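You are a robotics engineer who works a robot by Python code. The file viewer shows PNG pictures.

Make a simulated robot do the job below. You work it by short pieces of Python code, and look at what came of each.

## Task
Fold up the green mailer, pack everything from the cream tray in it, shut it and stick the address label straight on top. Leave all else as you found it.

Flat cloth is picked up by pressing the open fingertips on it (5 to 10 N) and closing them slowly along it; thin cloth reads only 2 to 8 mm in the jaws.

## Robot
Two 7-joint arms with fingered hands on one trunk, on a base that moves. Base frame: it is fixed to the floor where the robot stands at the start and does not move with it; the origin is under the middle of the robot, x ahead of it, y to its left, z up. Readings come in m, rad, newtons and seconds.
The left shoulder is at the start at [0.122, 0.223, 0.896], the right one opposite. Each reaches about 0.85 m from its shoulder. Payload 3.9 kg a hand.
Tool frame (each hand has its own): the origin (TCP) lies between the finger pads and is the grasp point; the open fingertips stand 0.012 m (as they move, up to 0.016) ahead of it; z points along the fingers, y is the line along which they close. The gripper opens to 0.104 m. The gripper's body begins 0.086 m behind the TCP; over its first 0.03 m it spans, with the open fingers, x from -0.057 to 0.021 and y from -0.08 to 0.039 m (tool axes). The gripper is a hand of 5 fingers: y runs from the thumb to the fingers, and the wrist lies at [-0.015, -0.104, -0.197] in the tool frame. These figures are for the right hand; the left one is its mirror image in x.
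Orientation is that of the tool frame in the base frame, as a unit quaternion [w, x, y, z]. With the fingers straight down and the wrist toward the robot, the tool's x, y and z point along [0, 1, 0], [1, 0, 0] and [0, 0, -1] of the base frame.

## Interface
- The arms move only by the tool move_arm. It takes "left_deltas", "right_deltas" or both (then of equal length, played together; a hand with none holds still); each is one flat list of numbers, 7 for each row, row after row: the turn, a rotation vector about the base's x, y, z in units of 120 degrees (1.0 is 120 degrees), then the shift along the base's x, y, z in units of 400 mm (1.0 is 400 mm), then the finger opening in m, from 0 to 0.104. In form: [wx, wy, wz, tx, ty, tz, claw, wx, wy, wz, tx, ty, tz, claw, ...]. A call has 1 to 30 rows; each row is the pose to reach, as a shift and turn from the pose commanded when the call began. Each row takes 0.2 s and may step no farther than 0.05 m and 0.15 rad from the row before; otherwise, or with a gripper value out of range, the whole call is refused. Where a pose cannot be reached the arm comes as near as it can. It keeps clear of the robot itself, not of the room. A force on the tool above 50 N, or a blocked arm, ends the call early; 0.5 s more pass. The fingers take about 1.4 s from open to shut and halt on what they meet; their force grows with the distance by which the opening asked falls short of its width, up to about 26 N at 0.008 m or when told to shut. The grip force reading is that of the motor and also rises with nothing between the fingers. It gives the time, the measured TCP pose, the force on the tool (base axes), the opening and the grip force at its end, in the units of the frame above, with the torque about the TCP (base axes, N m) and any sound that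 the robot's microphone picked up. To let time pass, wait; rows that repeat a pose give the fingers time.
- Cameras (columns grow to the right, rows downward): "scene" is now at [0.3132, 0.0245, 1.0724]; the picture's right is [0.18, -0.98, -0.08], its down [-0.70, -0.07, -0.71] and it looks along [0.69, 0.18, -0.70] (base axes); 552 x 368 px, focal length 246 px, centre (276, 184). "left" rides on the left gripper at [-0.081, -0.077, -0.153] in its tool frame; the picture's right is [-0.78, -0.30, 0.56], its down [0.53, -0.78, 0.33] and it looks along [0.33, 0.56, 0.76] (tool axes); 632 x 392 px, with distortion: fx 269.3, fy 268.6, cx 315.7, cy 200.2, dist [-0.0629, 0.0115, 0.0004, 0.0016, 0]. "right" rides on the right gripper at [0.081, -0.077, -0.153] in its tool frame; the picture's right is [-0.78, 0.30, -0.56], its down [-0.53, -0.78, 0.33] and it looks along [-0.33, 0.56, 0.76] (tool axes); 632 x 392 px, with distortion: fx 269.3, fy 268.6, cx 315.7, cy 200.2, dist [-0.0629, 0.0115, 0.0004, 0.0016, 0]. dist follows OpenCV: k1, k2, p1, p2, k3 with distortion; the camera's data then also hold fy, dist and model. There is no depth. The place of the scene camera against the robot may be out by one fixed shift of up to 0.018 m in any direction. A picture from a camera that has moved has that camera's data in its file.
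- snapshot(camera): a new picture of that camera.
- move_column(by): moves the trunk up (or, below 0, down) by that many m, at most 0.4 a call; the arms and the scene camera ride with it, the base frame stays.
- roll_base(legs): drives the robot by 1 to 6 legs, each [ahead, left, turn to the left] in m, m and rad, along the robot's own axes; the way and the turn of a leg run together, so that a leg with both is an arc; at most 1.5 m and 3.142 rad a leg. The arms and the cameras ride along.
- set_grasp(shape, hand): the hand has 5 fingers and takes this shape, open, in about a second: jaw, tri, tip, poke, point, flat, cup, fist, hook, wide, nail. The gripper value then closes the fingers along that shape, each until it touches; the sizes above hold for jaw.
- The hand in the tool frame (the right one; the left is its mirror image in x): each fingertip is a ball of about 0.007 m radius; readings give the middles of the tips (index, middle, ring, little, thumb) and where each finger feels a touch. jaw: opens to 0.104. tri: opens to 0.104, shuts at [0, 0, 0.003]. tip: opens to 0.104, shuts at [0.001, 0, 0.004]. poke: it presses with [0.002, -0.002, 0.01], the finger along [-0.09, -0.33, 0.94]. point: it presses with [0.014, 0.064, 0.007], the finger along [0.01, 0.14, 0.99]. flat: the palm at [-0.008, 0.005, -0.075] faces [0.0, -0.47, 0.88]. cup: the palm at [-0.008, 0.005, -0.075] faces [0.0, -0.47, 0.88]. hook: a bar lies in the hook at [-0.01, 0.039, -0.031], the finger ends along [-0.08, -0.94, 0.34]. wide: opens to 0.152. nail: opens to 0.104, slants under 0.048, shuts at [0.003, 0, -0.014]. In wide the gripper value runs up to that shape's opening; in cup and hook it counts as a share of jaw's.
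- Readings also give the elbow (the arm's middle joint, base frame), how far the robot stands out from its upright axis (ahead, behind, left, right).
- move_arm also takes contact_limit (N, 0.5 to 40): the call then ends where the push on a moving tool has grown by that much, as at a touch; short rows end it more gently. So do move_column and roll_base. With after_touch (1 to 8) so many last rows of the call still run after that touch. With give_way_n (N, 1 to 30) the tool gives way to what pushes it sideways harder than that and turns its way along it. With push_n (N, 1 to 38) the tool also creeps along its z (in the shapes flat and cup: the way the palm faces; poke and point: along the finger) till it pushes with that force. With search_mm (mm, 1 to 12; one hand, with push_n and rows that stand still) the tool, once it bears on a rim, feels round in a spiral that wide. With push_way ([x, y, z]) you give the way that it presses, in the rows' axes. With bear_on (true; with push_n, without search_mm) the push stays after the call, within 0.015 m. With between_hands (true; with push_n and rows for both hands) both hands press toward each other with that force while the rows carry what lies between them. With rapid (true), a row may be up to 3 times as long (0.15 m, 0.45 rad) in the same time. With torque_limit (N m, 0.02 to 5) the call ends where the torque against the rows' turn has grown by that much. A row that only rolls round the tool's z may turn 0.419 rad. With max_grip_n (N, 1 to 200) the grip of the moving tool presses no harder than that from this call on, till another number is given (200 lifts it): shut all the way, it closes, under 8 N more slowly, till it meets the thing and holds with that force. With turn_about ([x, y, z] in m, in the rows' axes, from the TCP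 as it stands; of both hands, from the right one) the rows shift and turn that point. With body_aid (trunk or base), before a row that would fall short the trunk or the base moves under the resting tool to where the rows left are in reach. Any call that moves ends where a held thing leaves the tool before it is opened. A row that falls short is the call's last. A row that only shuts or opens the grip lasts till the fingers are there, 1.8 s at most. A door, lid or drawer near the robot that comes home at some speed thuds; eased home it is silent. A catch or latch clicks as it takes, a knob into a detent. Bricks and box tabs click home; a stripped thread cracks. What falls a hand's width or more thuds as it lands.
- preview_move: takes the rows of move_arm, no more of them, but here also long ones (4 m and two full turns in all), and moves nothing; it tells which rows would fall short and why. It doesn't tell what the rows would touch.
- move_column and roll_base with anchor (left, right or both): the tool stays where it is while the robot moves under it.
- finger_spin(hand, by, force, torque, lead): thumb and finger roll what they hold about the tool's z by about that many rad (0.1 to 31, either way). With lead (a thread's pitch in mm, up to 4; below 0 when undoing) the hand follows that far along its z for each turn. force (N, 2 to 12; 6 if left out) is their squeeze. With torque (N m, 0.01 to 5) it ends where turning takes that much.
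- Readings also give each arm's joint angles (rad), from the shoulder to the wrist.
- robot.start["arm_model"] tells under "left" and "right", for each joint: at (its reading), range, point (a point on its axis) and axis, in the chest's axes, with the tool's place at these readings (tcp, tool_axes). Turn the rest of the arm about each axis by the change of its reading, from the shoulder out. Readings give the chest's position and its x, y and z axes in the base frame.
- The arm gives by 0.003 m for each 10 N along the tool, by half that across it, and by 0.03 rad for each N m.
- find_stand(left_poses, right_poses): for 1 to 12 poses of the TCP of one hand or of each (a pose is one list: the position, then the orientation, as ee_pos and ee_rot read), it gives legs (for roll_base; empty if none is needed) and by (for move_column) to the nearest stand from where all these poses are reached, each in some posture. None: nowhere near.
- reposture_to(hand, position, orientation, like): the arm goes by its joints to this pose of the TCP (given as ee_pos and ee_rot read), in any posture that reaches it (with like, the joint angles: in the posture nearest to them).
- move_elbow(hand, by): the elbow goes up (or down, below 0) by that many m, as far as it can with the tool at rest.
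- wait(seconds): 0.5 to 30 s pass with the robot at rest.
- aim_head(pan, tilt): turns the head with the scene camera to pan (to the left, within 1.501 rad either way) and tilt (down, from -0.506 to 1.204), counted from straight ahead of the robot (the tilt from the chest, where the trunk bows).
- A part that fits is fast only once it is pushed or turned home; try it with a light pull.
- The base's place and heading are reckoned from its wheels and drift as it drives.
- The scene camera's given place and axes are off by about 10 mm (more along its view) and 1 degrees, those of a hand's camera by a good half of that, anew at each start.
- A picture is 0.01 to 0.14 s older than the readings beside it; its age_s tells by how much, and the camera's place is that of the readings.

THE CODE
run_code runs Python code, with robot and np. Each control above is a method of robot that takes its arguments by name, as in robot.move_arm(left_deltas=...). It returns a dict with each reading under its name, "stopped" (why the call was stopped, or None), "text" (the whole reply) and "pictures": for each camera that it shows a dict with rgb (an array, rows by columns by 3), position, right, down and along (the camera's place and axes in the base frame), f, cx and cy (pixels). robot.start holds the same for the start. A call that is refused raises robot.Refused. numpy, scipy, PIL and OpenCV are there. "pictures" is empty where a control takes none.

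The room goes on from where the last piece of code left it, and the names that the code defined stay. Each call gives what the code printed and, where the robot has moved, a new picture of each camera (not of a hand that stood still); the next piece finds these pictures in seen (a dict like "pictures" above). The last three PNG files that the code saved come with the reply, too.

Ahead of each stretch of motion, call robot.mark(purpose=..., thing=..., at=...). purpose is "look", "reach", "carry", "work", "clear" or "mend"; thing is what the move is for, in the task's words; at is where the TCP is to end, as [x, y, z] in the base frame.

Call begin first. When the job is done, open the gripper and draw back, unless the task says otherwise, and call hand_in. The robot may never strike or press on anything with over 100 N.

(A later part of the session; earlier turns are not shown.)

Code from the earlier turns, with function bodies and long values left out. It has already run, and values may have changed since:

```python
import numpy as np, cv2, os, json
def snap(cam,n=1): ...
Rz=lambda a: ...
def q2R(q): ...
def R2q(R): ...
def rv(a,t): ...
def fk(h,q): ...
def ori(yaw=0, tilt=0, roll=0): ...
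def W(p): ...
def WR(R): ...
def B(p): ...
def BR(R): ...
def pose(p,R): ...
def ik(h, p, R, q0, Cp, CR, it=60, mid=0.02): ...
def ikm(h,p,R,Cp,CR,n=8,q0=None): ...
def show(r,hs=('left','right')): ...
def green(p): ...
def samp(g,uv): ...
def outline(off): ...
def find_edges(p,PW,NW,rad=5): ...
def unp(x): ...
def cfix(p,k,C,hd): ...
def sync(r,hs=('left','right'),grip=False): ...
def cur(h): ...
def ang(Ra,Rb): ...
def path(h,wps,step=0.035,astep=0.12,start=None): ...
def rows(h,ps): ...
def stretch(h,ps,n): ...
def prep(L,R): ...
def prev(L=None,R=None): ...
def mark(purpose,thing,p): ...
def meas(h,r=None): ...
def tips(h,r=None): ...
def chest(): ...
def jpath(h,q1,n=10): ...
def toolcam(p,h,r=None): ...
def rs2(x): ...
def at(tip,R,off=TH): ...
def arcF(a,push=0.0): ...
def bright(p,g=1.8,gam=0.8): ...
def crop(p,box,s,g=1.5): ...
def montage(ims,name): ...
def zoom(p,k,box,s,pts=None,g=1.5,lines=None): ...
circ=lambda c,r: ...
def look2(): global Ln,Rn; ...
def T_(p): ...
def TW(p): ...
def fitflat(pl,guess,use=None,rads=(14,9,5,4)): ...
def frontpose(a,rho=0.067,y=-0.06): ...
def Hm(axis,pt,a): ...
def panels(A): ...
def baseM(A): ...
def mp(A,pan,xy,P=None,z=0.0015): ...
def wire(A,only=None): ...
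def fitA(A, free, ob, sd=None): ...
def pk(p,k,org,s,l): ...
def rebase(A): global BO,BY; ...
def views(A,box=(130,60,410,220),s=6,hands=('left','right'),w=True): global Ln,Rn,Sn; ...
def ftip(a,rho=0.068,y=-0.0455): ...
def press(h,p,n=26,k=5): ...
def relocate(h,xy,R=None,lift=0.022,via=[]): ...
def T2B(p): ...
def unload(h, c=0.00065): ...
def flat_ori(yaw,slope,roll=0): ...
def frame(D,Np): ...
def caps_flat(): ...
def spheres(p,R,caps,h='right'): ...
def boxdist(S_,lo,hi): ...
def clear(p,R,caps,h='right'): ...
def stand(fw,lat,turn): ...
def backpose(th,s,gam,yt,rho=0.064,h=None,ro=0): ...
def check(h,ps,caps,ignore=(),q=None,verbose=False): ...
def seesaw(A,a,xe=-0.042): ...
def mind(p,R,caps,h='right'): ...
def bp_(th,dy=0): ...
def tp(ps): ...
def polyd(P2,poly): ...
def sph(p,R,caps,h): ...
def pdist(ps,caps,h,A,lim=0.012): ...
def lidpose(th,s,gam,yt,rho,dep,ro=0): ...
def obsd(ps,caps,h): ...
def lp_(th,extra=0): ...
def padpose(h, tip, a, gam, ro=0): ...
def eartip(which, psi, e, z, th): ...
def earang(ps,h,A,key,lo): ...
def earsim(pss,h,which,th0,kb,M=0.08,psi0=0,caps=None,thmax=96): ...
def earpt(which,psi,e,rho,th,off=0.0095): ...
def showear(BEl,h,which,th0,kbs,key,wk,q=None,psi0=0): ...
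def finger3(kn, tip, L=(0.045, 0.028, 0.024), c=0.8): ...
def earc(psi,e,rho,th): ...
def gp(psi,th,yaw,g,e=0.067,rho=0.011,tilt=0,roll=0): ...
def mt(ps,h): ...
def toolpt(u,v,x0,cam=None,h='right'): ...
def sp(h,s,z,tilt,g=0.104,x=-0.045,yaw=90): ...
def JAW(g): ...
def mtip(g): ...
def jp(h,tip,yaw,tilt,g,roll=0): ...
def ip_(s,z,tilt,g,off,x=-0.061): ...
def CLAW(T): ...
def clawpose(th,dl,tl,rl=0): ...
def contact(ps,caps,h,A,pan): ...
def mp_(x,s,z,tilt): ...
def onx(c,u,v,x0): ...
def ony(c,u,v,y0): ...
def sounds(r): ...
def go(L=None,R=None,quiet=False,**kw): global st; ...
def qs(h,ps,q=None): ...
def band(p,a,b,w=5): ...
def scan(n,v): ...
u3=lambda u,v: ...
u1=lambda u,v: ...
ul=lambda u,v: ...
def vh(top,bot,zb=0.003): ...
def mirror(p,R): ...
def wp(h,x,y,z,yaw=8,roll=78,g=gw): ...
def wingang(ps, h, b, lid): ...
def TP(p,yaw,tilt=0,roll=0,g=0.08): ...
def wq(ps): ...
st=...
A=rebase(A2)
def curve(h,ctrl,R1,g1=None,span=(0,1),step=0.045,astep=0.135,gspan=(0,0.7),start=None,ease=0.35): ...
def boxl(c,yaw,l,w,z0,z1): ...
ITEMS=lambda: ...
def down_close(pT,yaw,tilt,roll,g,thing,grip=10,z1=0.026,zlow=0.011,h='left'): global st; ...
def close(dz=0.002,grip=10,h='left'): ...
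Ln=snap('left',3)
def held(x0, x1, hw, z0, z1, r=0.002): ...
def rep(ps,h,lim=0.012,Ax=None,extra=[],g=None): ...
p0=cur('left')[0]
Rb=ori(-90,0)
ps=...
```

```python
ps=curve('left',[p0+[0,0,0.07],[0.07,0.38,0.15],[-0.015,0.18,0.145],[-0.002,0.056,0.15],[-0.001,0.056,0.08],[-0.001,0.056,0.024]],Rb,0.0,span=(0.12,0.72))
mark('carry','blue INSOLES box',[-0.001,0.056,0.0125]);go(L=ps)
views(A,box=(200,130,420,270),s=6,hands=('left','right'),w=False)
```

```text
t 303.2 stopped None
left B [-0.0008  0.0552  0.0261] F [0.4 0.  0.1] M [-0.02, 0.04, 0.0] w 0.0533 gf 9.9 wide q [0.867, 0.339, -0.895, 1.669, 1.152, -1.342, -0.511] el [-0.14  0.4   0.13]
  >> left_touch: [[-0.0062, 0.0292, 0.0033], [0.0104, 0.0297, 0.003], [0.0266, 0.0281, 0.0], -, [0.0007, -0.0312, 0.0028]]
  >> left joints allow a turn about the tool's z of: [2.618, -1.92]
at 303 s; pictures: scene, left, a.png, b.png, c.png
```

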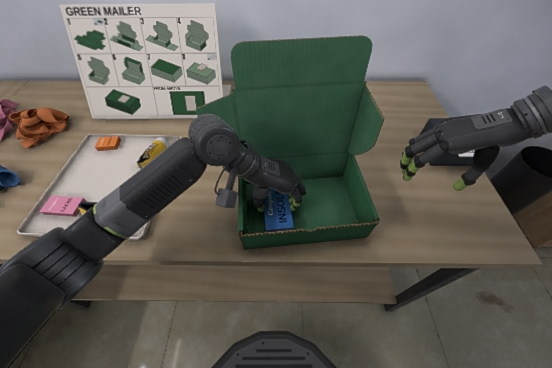

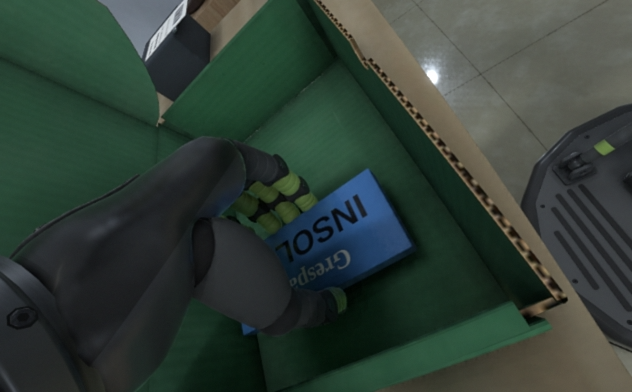

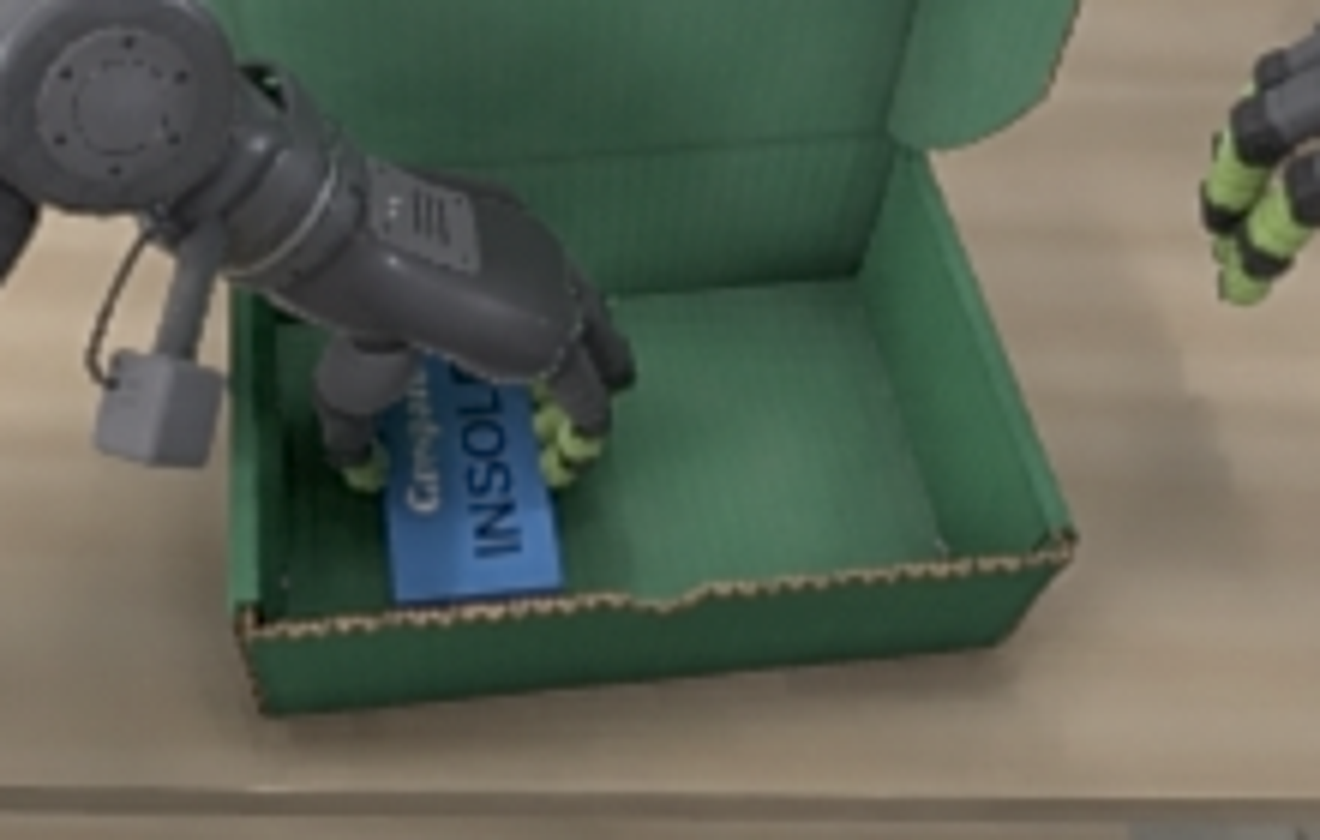

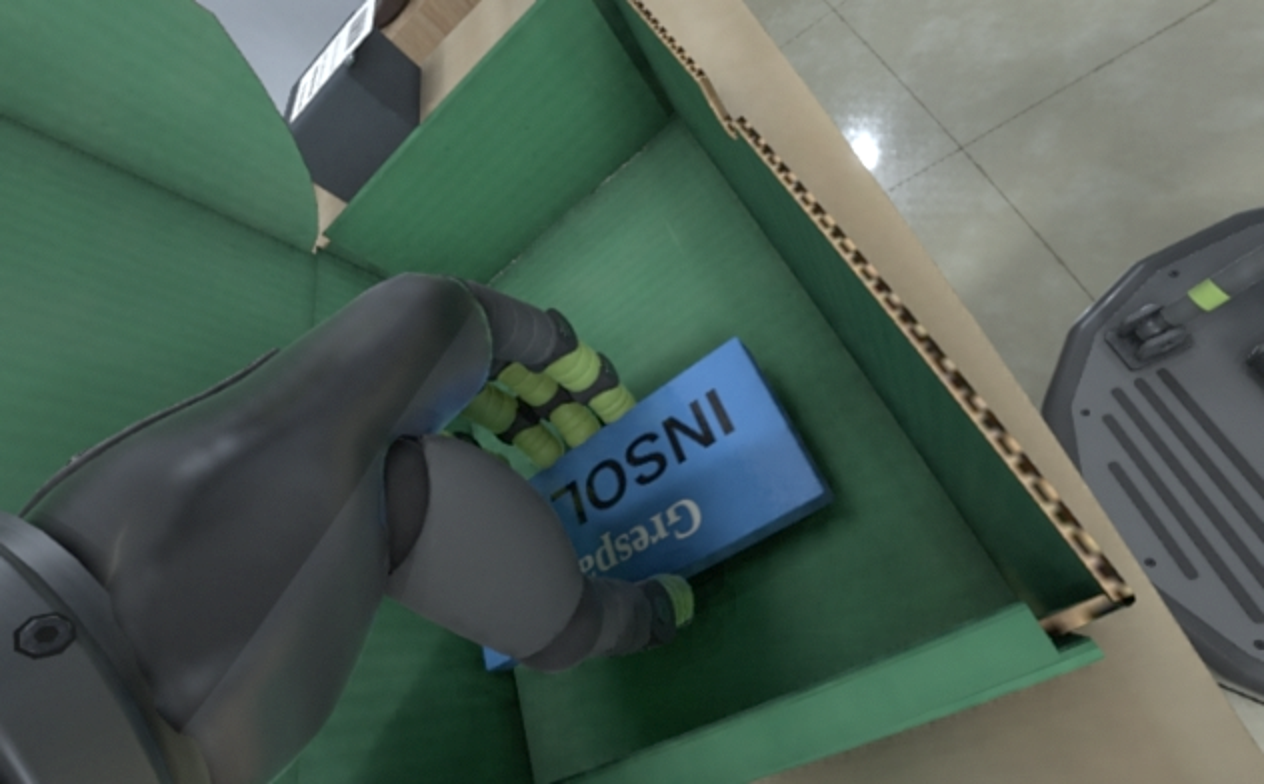

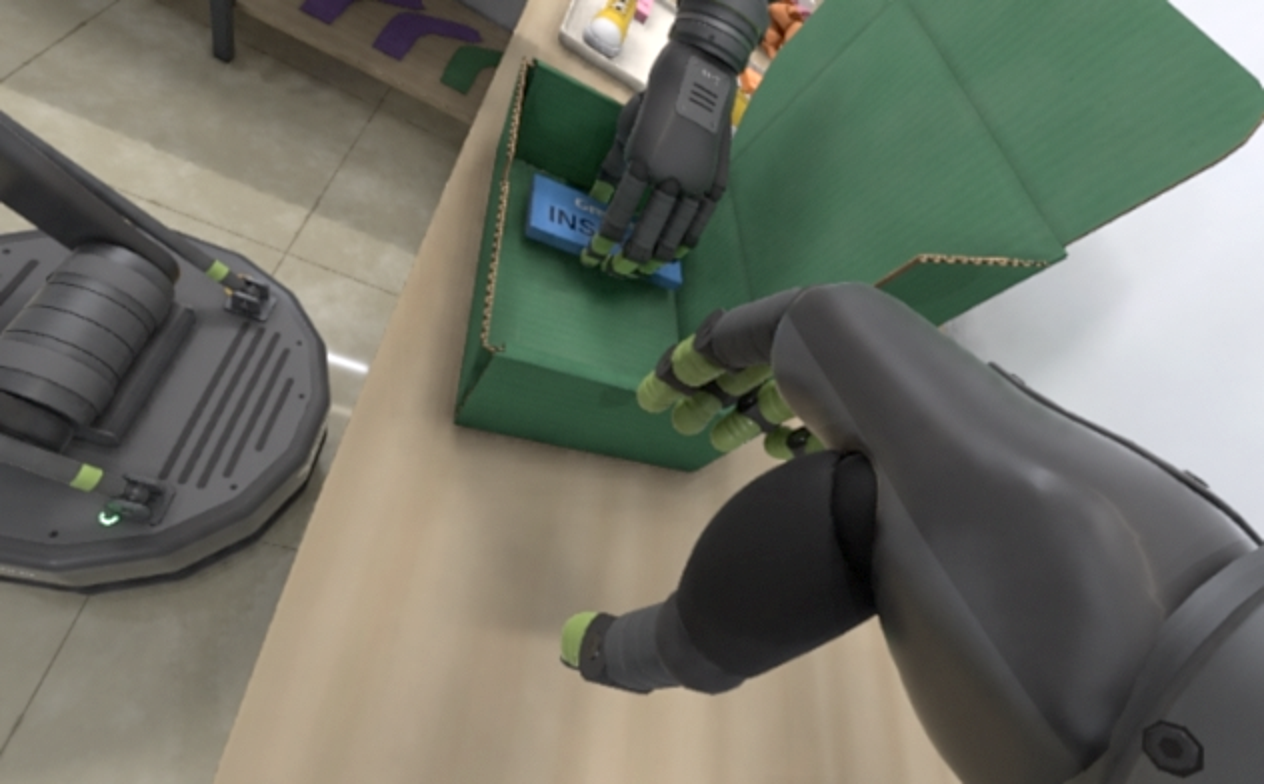

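```python
def set_down(pB,gopen,step=0.004,lim=2.0,h='left'):
    sync(st,[h]);p,R,g=cur(h)
    go(L=path(h,[(pB,None,None)],step=step),contact_limit=lim,quiet=True)
    print(st['stopped'],meas(h)[0].round(4),st[h+'_contact_force'])
    sync(st,[h]);p,R,g=cur(h);p=p+[0,0,0.001]
    go(L=[(p,R,gopen),(p,R,gopen)],quiet=True);print('w',st[h+'_grip_width'],st.get(h+'_touch'));sync(st,[h])
set_down([0.000,0.061,0.011],0.072,step=0.005)
if st['left_grip_width']>0.064:
    p0=cur('left')[0];p,R,g=TP([-0.0985,0.540,0.045],-3,0,0,0.07)
    mark('reach','pink LACES packet',p-[0,0,0.03])
    ps=curve('left',[p0+[0,0,0.07],p0+[0,0.0,0.135],[-0.015,0.22,0.14],p+[-0.005,-0.06,0.09],p+[0,0,0.04],p],R,0.068,span=(0.25,0.88),gspan=(0.3,0.8))
    o=rep(ps[1:],'left')
    if min([v[0] for v in o.values()]+[99])>1: go(L=ps)
Ln=snap('left',3);zoom(Ln,'left',(200,60,632,392),3,None,1.3,ITEMS()).save('a.png')
zoom(snap('scene',3),'scene',(200,130,420,270),6,None,1.2,wire(A)).save('b.png')
```

```text
stopped in row 4 (left hand): the force on the tool changed by as much as was asked; the commanded pose now lies on the row's line, as far along as the tool got [0.0002 0.0607 0.0128] [-0.1, 0.3, 0.1]
w 0.0629 None
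at 306 s; pictures: scene, left, a.png, b.png
```

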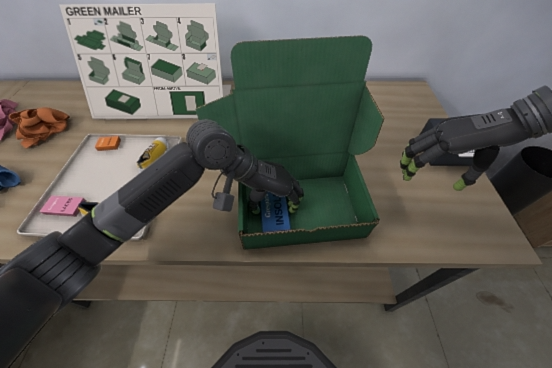

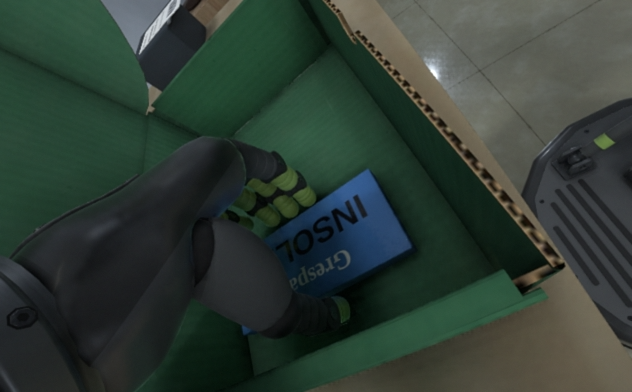

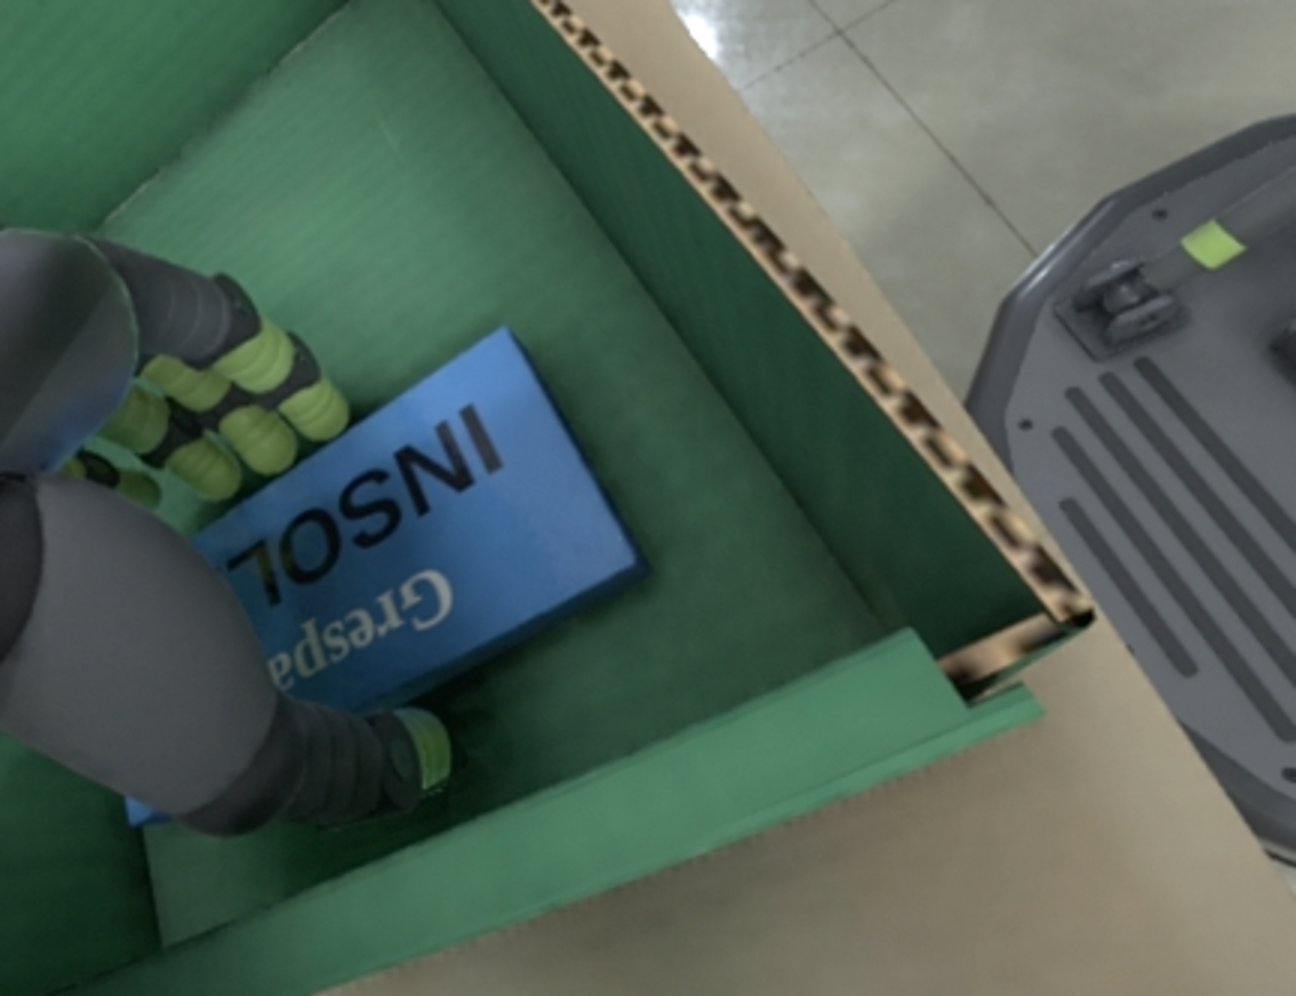

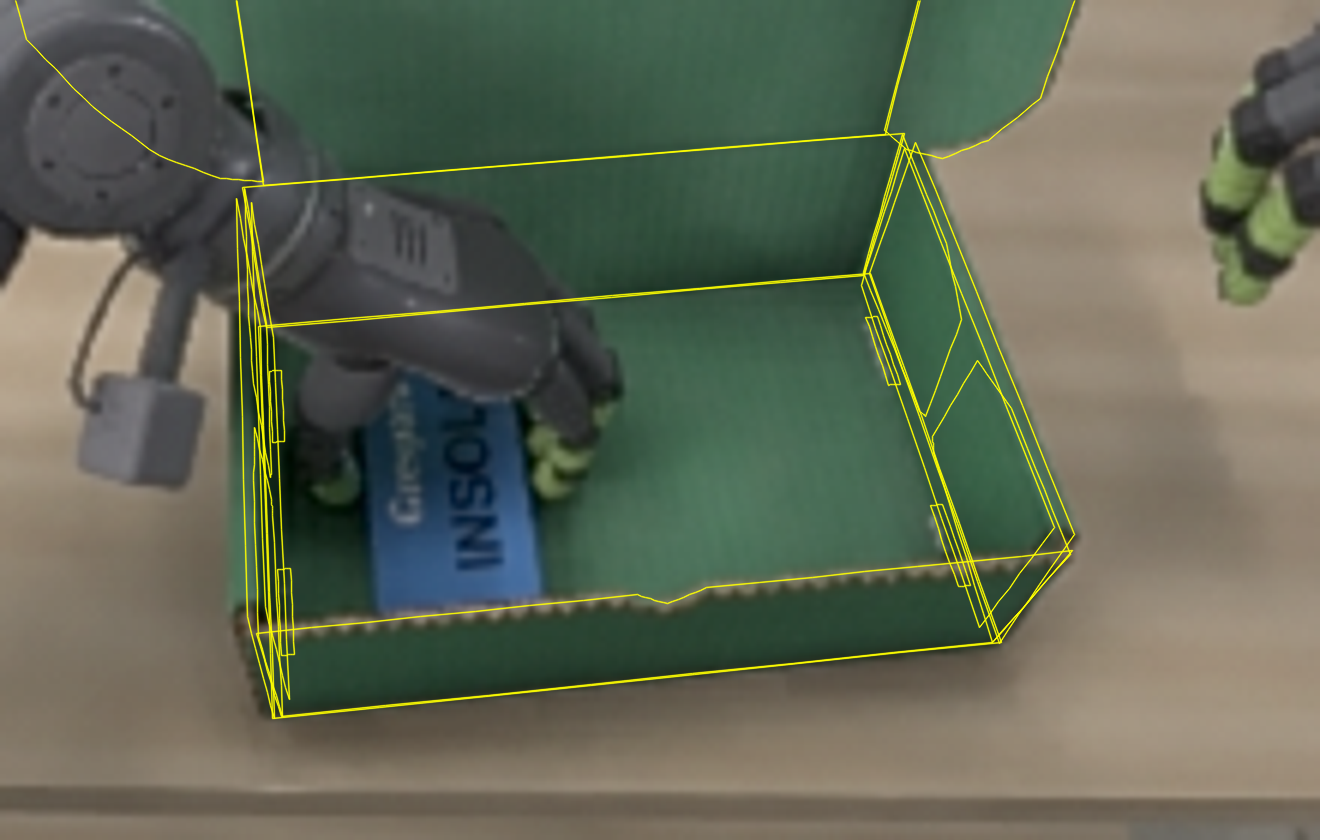

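```python
p0=cur('left')[0];p,R,g=TP([-0.0985,0.540,0.045],-3,0,0,0.07)
mark('reach','pink LACES packet',p-[0,0,0.03])
ps=curve('left',[p0+[0,-0.002,0.07],p0+[0,-0.002,0.135],[-0.015,0.22,0.14],p+[-0.005,-0.06,0.09],p+[0,0,0.04],p],R,0.068,span=(0.25,0.88),gspan=(0.3,0.8))
o=rep(ps[1:],'left')
if min([v[0] for v in o.values()]+[99])>0: go(L=ps)
Ln=snap('left',3);zoom(Ln,'left',(200,60,632,392),3,None,1.3,ITEMS()).save('a.png')
zoom(snap('scene',3),'scene',(200,130,420,270),6,None,1.2,wire(A)).save('b.png')
```

```text
17 rows; near {'iL': (10.0, 13.9, 0)}
t 310.6 stopped None
left B [0.0604 0.5425 0.0471] F [-0.2  1.   0.3] M [-0.02, -0.01, 0.02] w 0.0685 gf 0.1 wide q [0.059, 1.239, -0.016, 1.747, 1.164, -0.955, 0.124] el [-0.34  0.64  0.24]
  >> left joints allow a turn about the tool's z of: [2.793, -1.571]
at 311 s; pictures: scene, left, a.png, b.png
```

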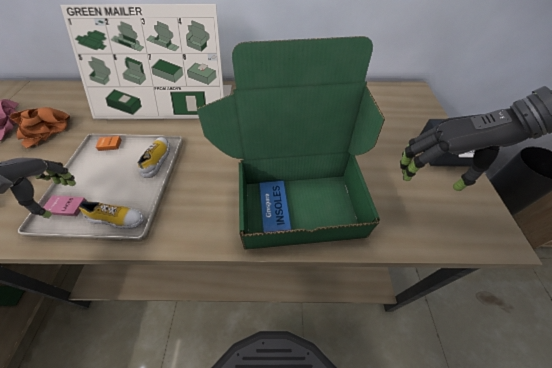

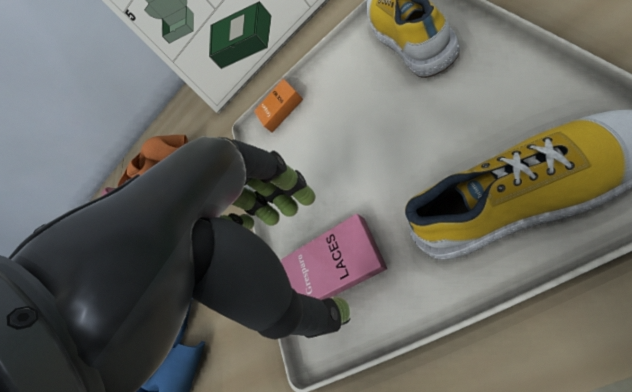

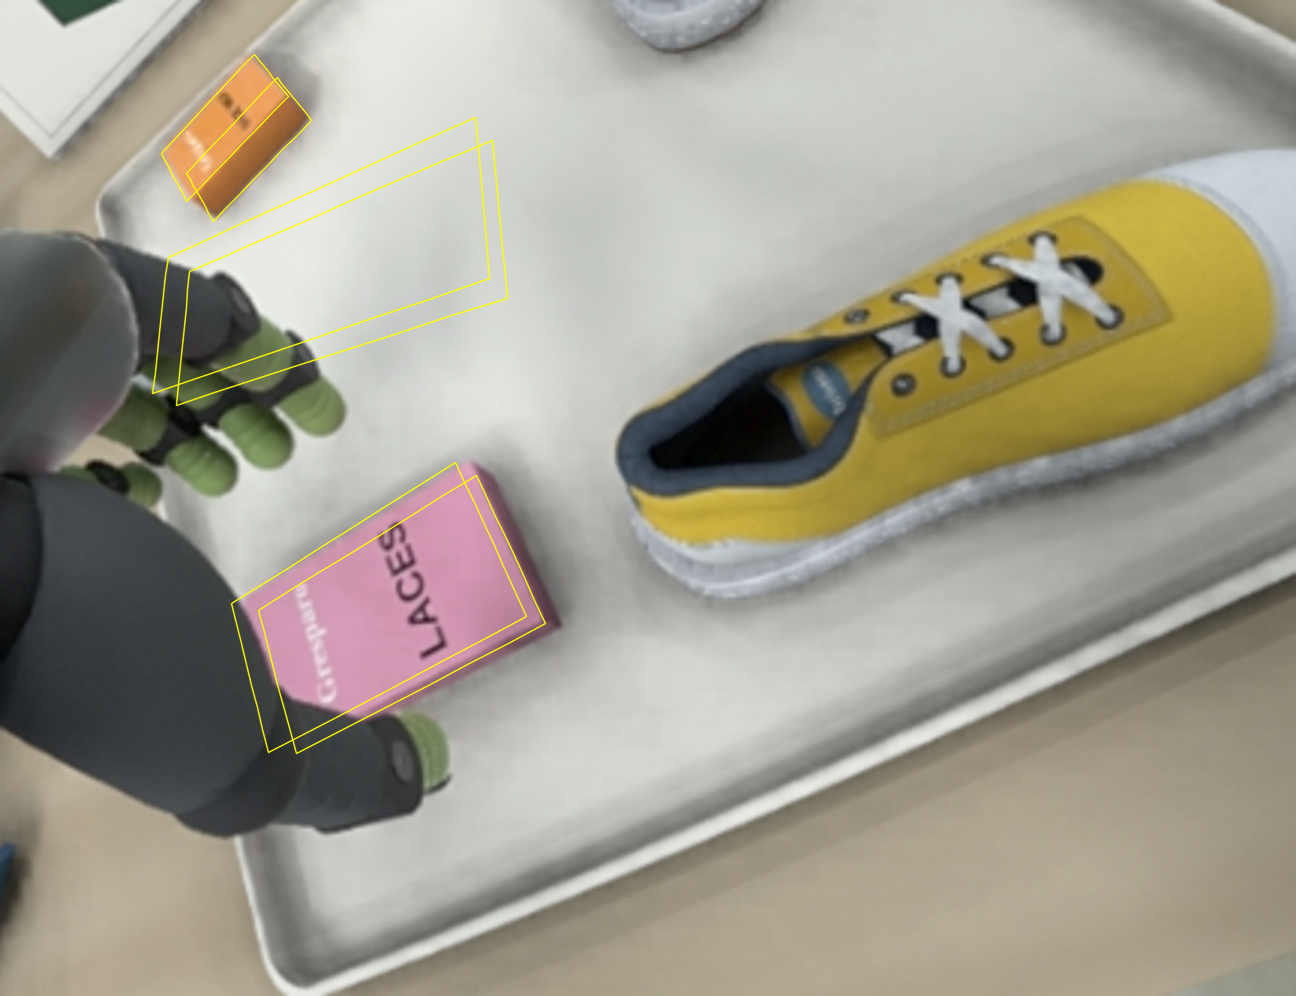

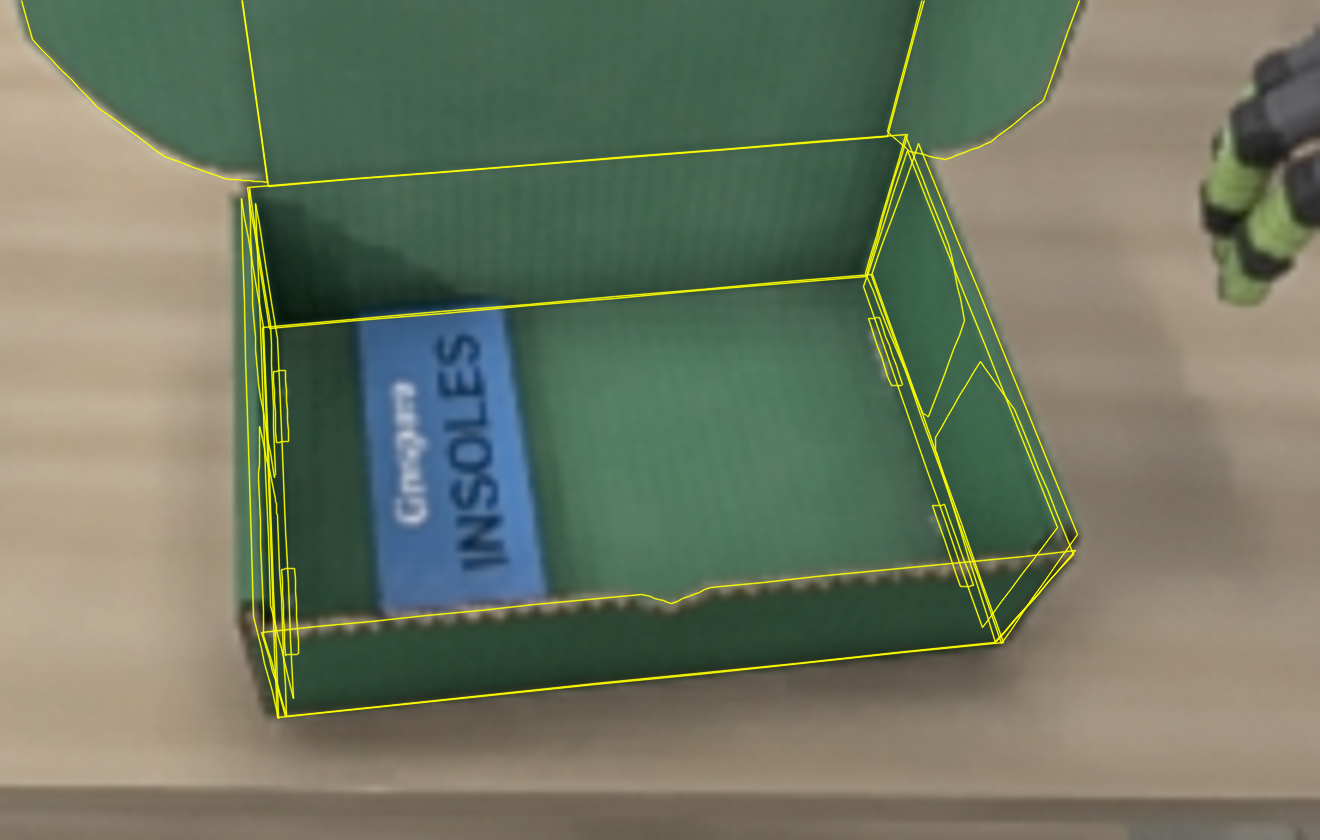

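```python
def grab(pT,yaw,tilt,roll,g,thing,grip=10):
    sync(st,['left']);p,R,_=TP(pT,yaw,tilt,roll);p0=cur('left')[0]
    mark('reach',thing,p)
    go(L=[(p0+(p-p0)*[0.9,0.9,0.55],R,g),(p+[0,0,0.003],R,g),(p,R,g)],quiet=True)
    print(st['stopped'],T_(st['left_ee_pos']).round(4),st['left_contact_force'],st.get('left_touch'))
    if st['stopped'] or np.linalg.norm(st['left_contact_force'])>4: return False
    go(L=[(p,R,0.0)],max_grip_n=grip,quiet=True)
    print(st['stopped'],T_(st['left_ee_pos']).round(4),'w',st['left_grip_width'],'gf',st['left_grasp_force'],st['left_contact_force'],st.get('left_touch'));sync(st,['left']);return True
grab([-0.0995,0.539,0.0150],-3,0,0,0.068,'pink LACES packet')
Ln=snap('left',3);zoom(Ln,'left',(200,60,632,392),3,None,1.3,ITEMS()).save('a.png')
```

```text
None [-0.0986  0.5406  0.0138] [0.3, 0.3, 0.0] None
None [-0.0988  0.5411  0.0136] w 0.0439 gf 0.0 [-0.3, -0.5, 0.5] [[-0.0054, 0.021, 0.0046], [0.0107, 0.0206, 0.004], None, None, [-0.0012, -0.0258, 0.0053]]
at 313 s; pictures: scene, left, a.png
```

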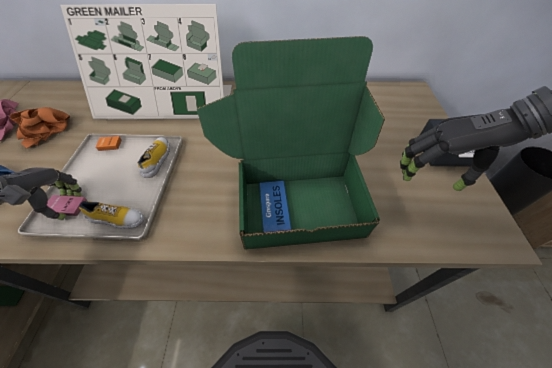

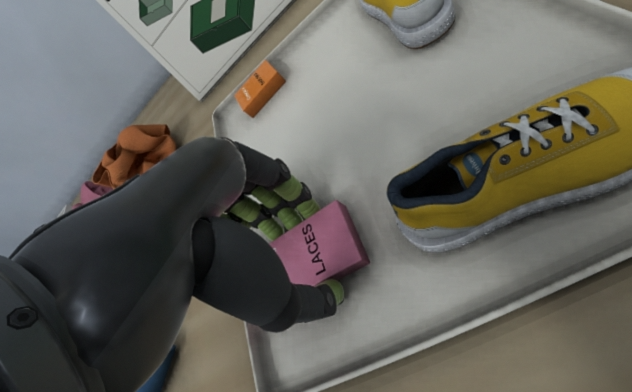

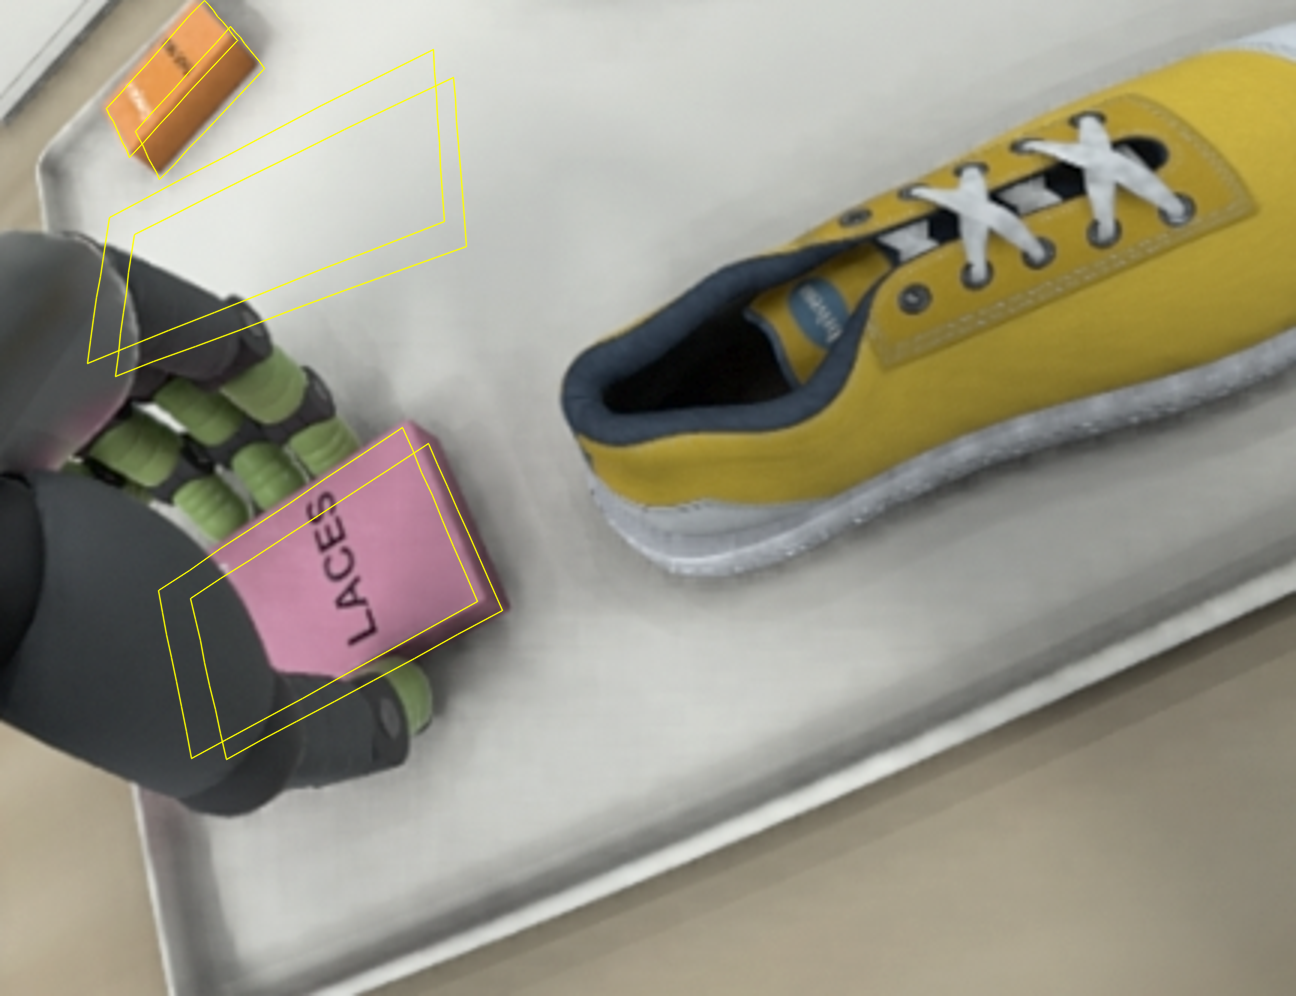

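```python
r=robot.snapshot(camera='left');print(r.get('left_grip_width'),r.get('left_grasp_force'),r.get('left_touch'))
p0=cur('left')[0]
ps=curve('left',[p0+[0,0,0.07],[0.02,0.40,0.15],[-0.005,0.19,0.14],[0.016,0.059,0.145],[0.023,0.059,0.085],[0.024,0.059,0.033]],Rb,0.0,span=(0.12,0.75))
o=rep(ps[1:],'left',extra=held(-0.031,0.053,0.024,0.0,0.010),g=0.044,lim=0.016)
if r.get('left_grasp_force',0)>6 and min([v[0] for v in o.values()]+[99])>4:
    mark('carry','pink LACES packet',[0.024,0.059,0.023]);go(L=ps)
    views(A,box=(200,130,420,270),s=6,hands=('left','right'),w=False)
```

```text
None None None
17 rows; near {'shoeA': (2.7, 25.5, 0), 'b': (9.2, 23.0, 16), 'lid': (15.9, 9.0, 16), 'beL': (14.8, 14.9, 16), 'sL': (15.5, 14.9, 16), 'iL': (8.6, 14.9, 16)}
at 313 s; pictures: none, as the robot has not moved
```

```python
def lift(thing,dest,hs=(0.008,0.03,0.06),dxy=(0,0)):
    p0,R,g=cur('left');mark('carry',thing,dest)
    go(L=[(p0+[dxy[0]*z/hs[-1],dxy[1]*z/hs[-1],z],R,0.0) for z in hs],quiet=True)
    print(st['stopped'],'w',st['left_grip_width'],'gf',st['left_grasp_force'],st['left_contact_force'],st.get('left_touch'))
    return (not st['stopped']) and st['left_grasp_force']>6 and st['left_grip_width']>0.02
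if lift('pink LACES packet',[0.024,0.059,0.023]):
    p0=cur('left')[0]
    ps=curve('left',[p0+[-0.005,-0.02,0.045],[0.02,0.40,0.145],[-0.005,0.19,0.14],[0.016,0.059,0.145],[0.023,0.059,0.085],[0.024,0.059,0.033]],Rb,0.0,span=(0.0,0.72),ease=0.2)
    o=rep(ps,'left',extra=held(-0.031,0.053,0.024,0.0,0.010),g=0.044,lim=0.016)
    if min([v[0] for v in o.values()]+[99])>4: go(L=ps)
views(A,box=(200,130,420,270),s=6,hands=('left','right'),w=False)
```

```text
None w 0.0394 gf 9.7 [-0.1, 0.3, -0.4] [[-0.0061, 0.0214, 0.0044], [0.0112, 0.0201, 0.0029], [0.0288, 0.02, 0.0003], None, [-0.001, -0.0237, 0.0028]]
15 rows; near {'b': (9.2, 23.0, 14), 'lid': (15.9, 9.0, 14), 'beL': (14.8, 14.9, 14), 'sL': (15.5, 14.9, 14), 'iL': (8.6, 14.9, 14)}
!! off left 0.0051 0.005
t 317.6 stopped None
left B [0.0236 0.0543 0.0312] F [-0.6  0.4 -0.3] M [0.01, 0.0, 0.03] w 0.0405 gf 10.0 wide q [0.909, 0.321, -0.885, 1.576, 1.194, -1.339, -0.571] el [-0.14  0.39  0.15]
  >> left_touch: [[-0.0059, 0.0201, 0.004], [0.0101, 0.02, 0.0034], [0.0286, 0.0202, -0.0001], -, [0.0006, -0.0247, 0.0032]]
  >> left joints allow a turn about the tool's z of: [2.443, -1.92]
at 318 s; pictures: scene, left, a.png, b.png, c.png
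```

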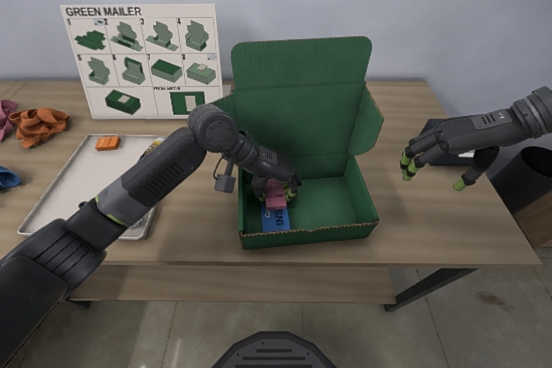

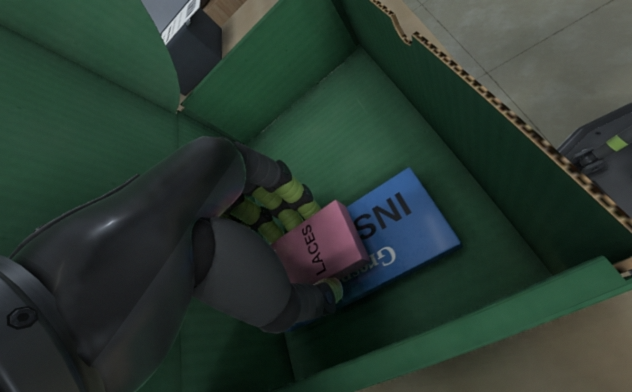

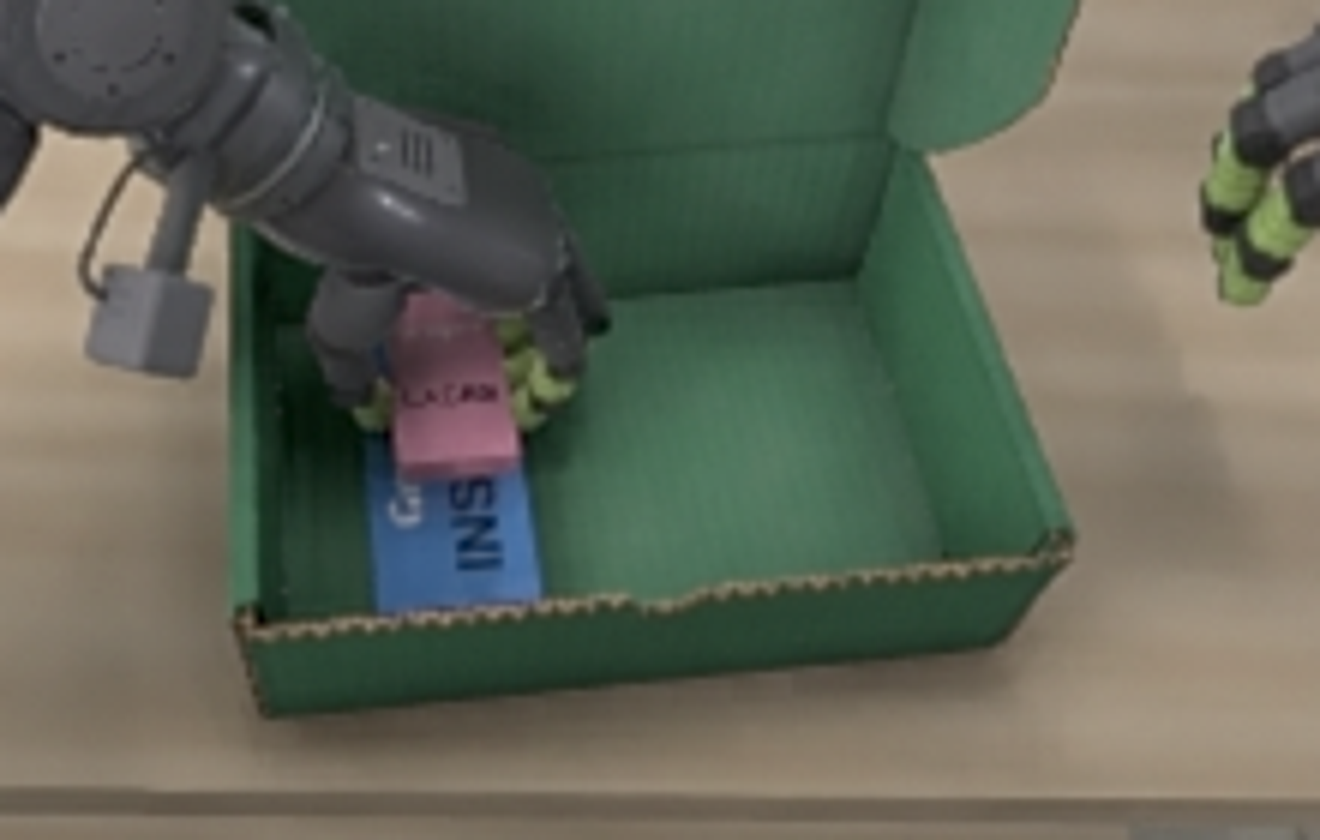

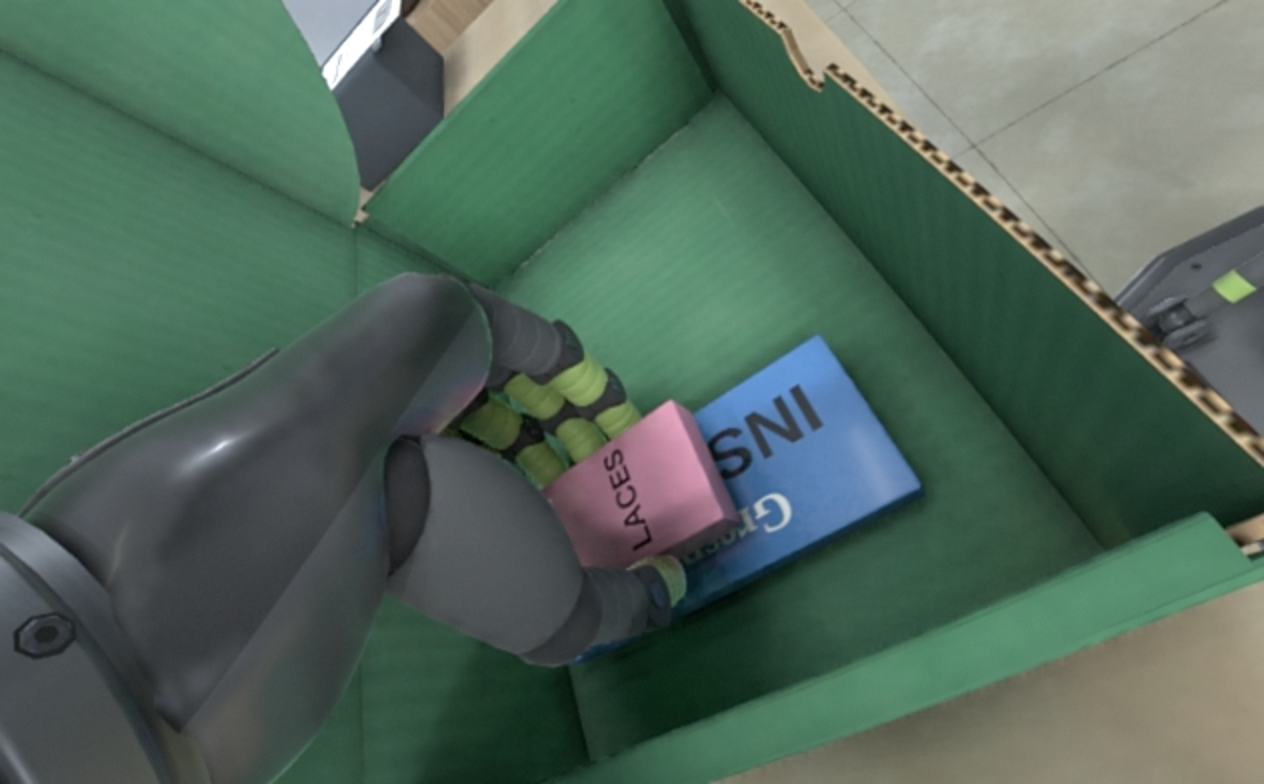

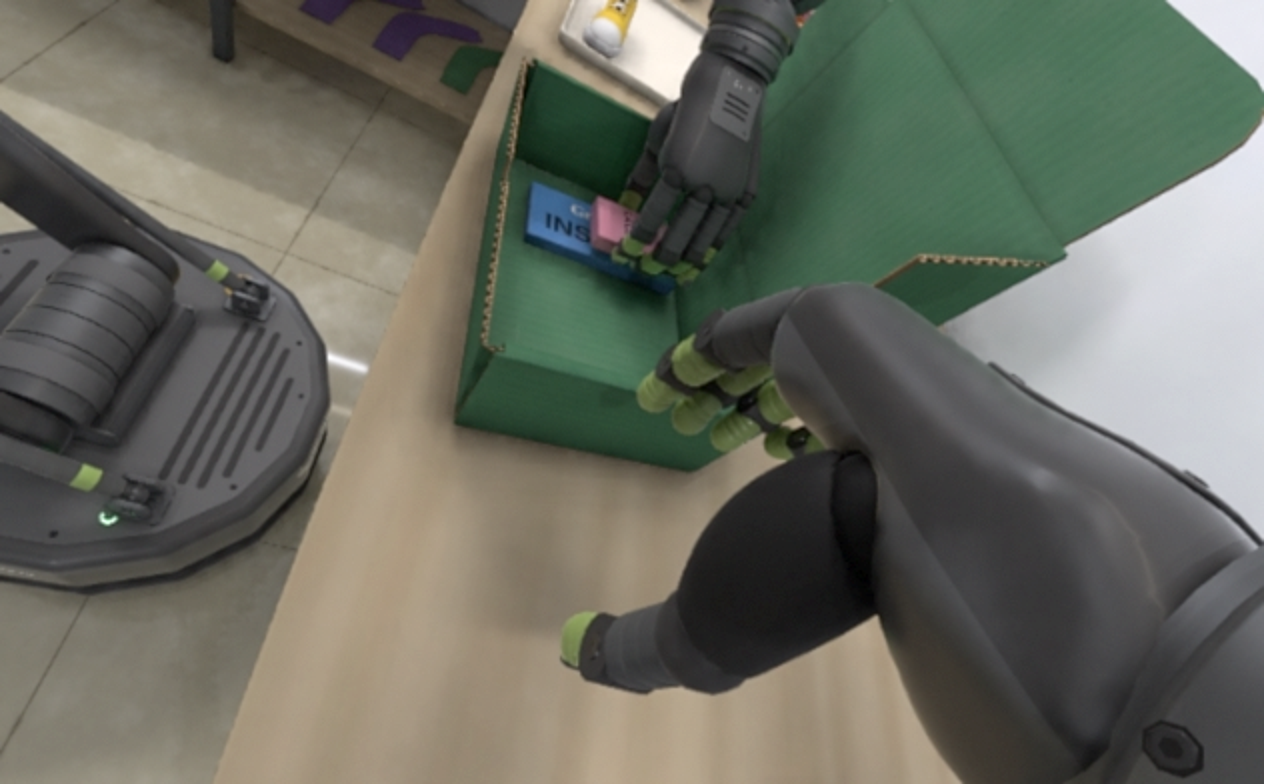

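```python
def set_down(pB,gopen,step=0.004,lim=2.0,h='left'):
    sync(st,[h]);p,R,g=cur(h)
    go(L=path(h,[(pB,None,None)],step=step),contact_limit=lim,quiet=True)
    print(st['stopped'],meas(h)[0].round(4),st[h+'_contact_force'])
    sync(st,[h]);p,R,g=cur(h)
    go(L=[(p,R,gopen)],quiet=True);print('w',st[h+'_grip_width'],st.get(h+'_touch'));sync(st,[h])
set_down([0.025,0.0605,0.0215],0.060,step=0.005)
if st['left_grasp_force']<2:
    p0=cur('left')[0];p,R,g=TP([0.090,0.526,0.042],5,0,0,0.07)
    mark('clear','pink LACES packet',p0+[0,0,0.1])
    ps=curve('left',[p0+[0,-0.002,0.07],p0+[-0.012,-0.002,0.13],[-0.015,0.22,0.14],[0.10,0.42,0.14],p+[-0.005,0,0.05],p],R,0.070,span=(0.24,0.9),gspan=(0.3,0.8))
    o=rep(ps[1:],'left')
    if min([v[0] for v in o.values()]+[99])>0:
        go(L=ps[:3],quiet=True)
        if not st['stopped']: mark('reach','orange packet',p-[0,0,0.028]);go(L=ps[3:])
Ln=snap('left',4)
RIM=lambda:[[T2B([0.144,y,0.018]) for y in(0.34,0.61)],[T2B([0.135,y,0.003]) for y in(0.34,0.61)]]
zoom(Ln,'left',(200,100,450,350),5,None,1.3,ITEMS()[2:4]+RIM()).save('a.png')
zoom(snap('scene',3),'scene',(200,130,420,270),6,None,1.2).save('b.png')
```

```text
stopped in row 3 (left hand): the force on the tool changed by as much as was asked; the commanded pose now lies on the row's line, as far along as the tool got [0.0242 0.0605 0.0253] [0.9, 1.2, 1.4]
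w 0.0614 None
18 rows; near {}
!! off left 0.0051 0.004
t 326.4 stopped None
left B [0.2524 0.5095 0.0419] F [-0.2  0.2  0.8] M [0.05, -0.02, 0.01] w 0.0702 gf 0.1 wide q [0.983, 0.716, -0.496, 0.965, 0.833, -1.073, -0.007] el [-0.16  0.52  0.21]
  >> left joints allow a turn about the tool's z of: [0.524, -1.396]
at 326 s; pictures: scene, left, a.png, b.png
```

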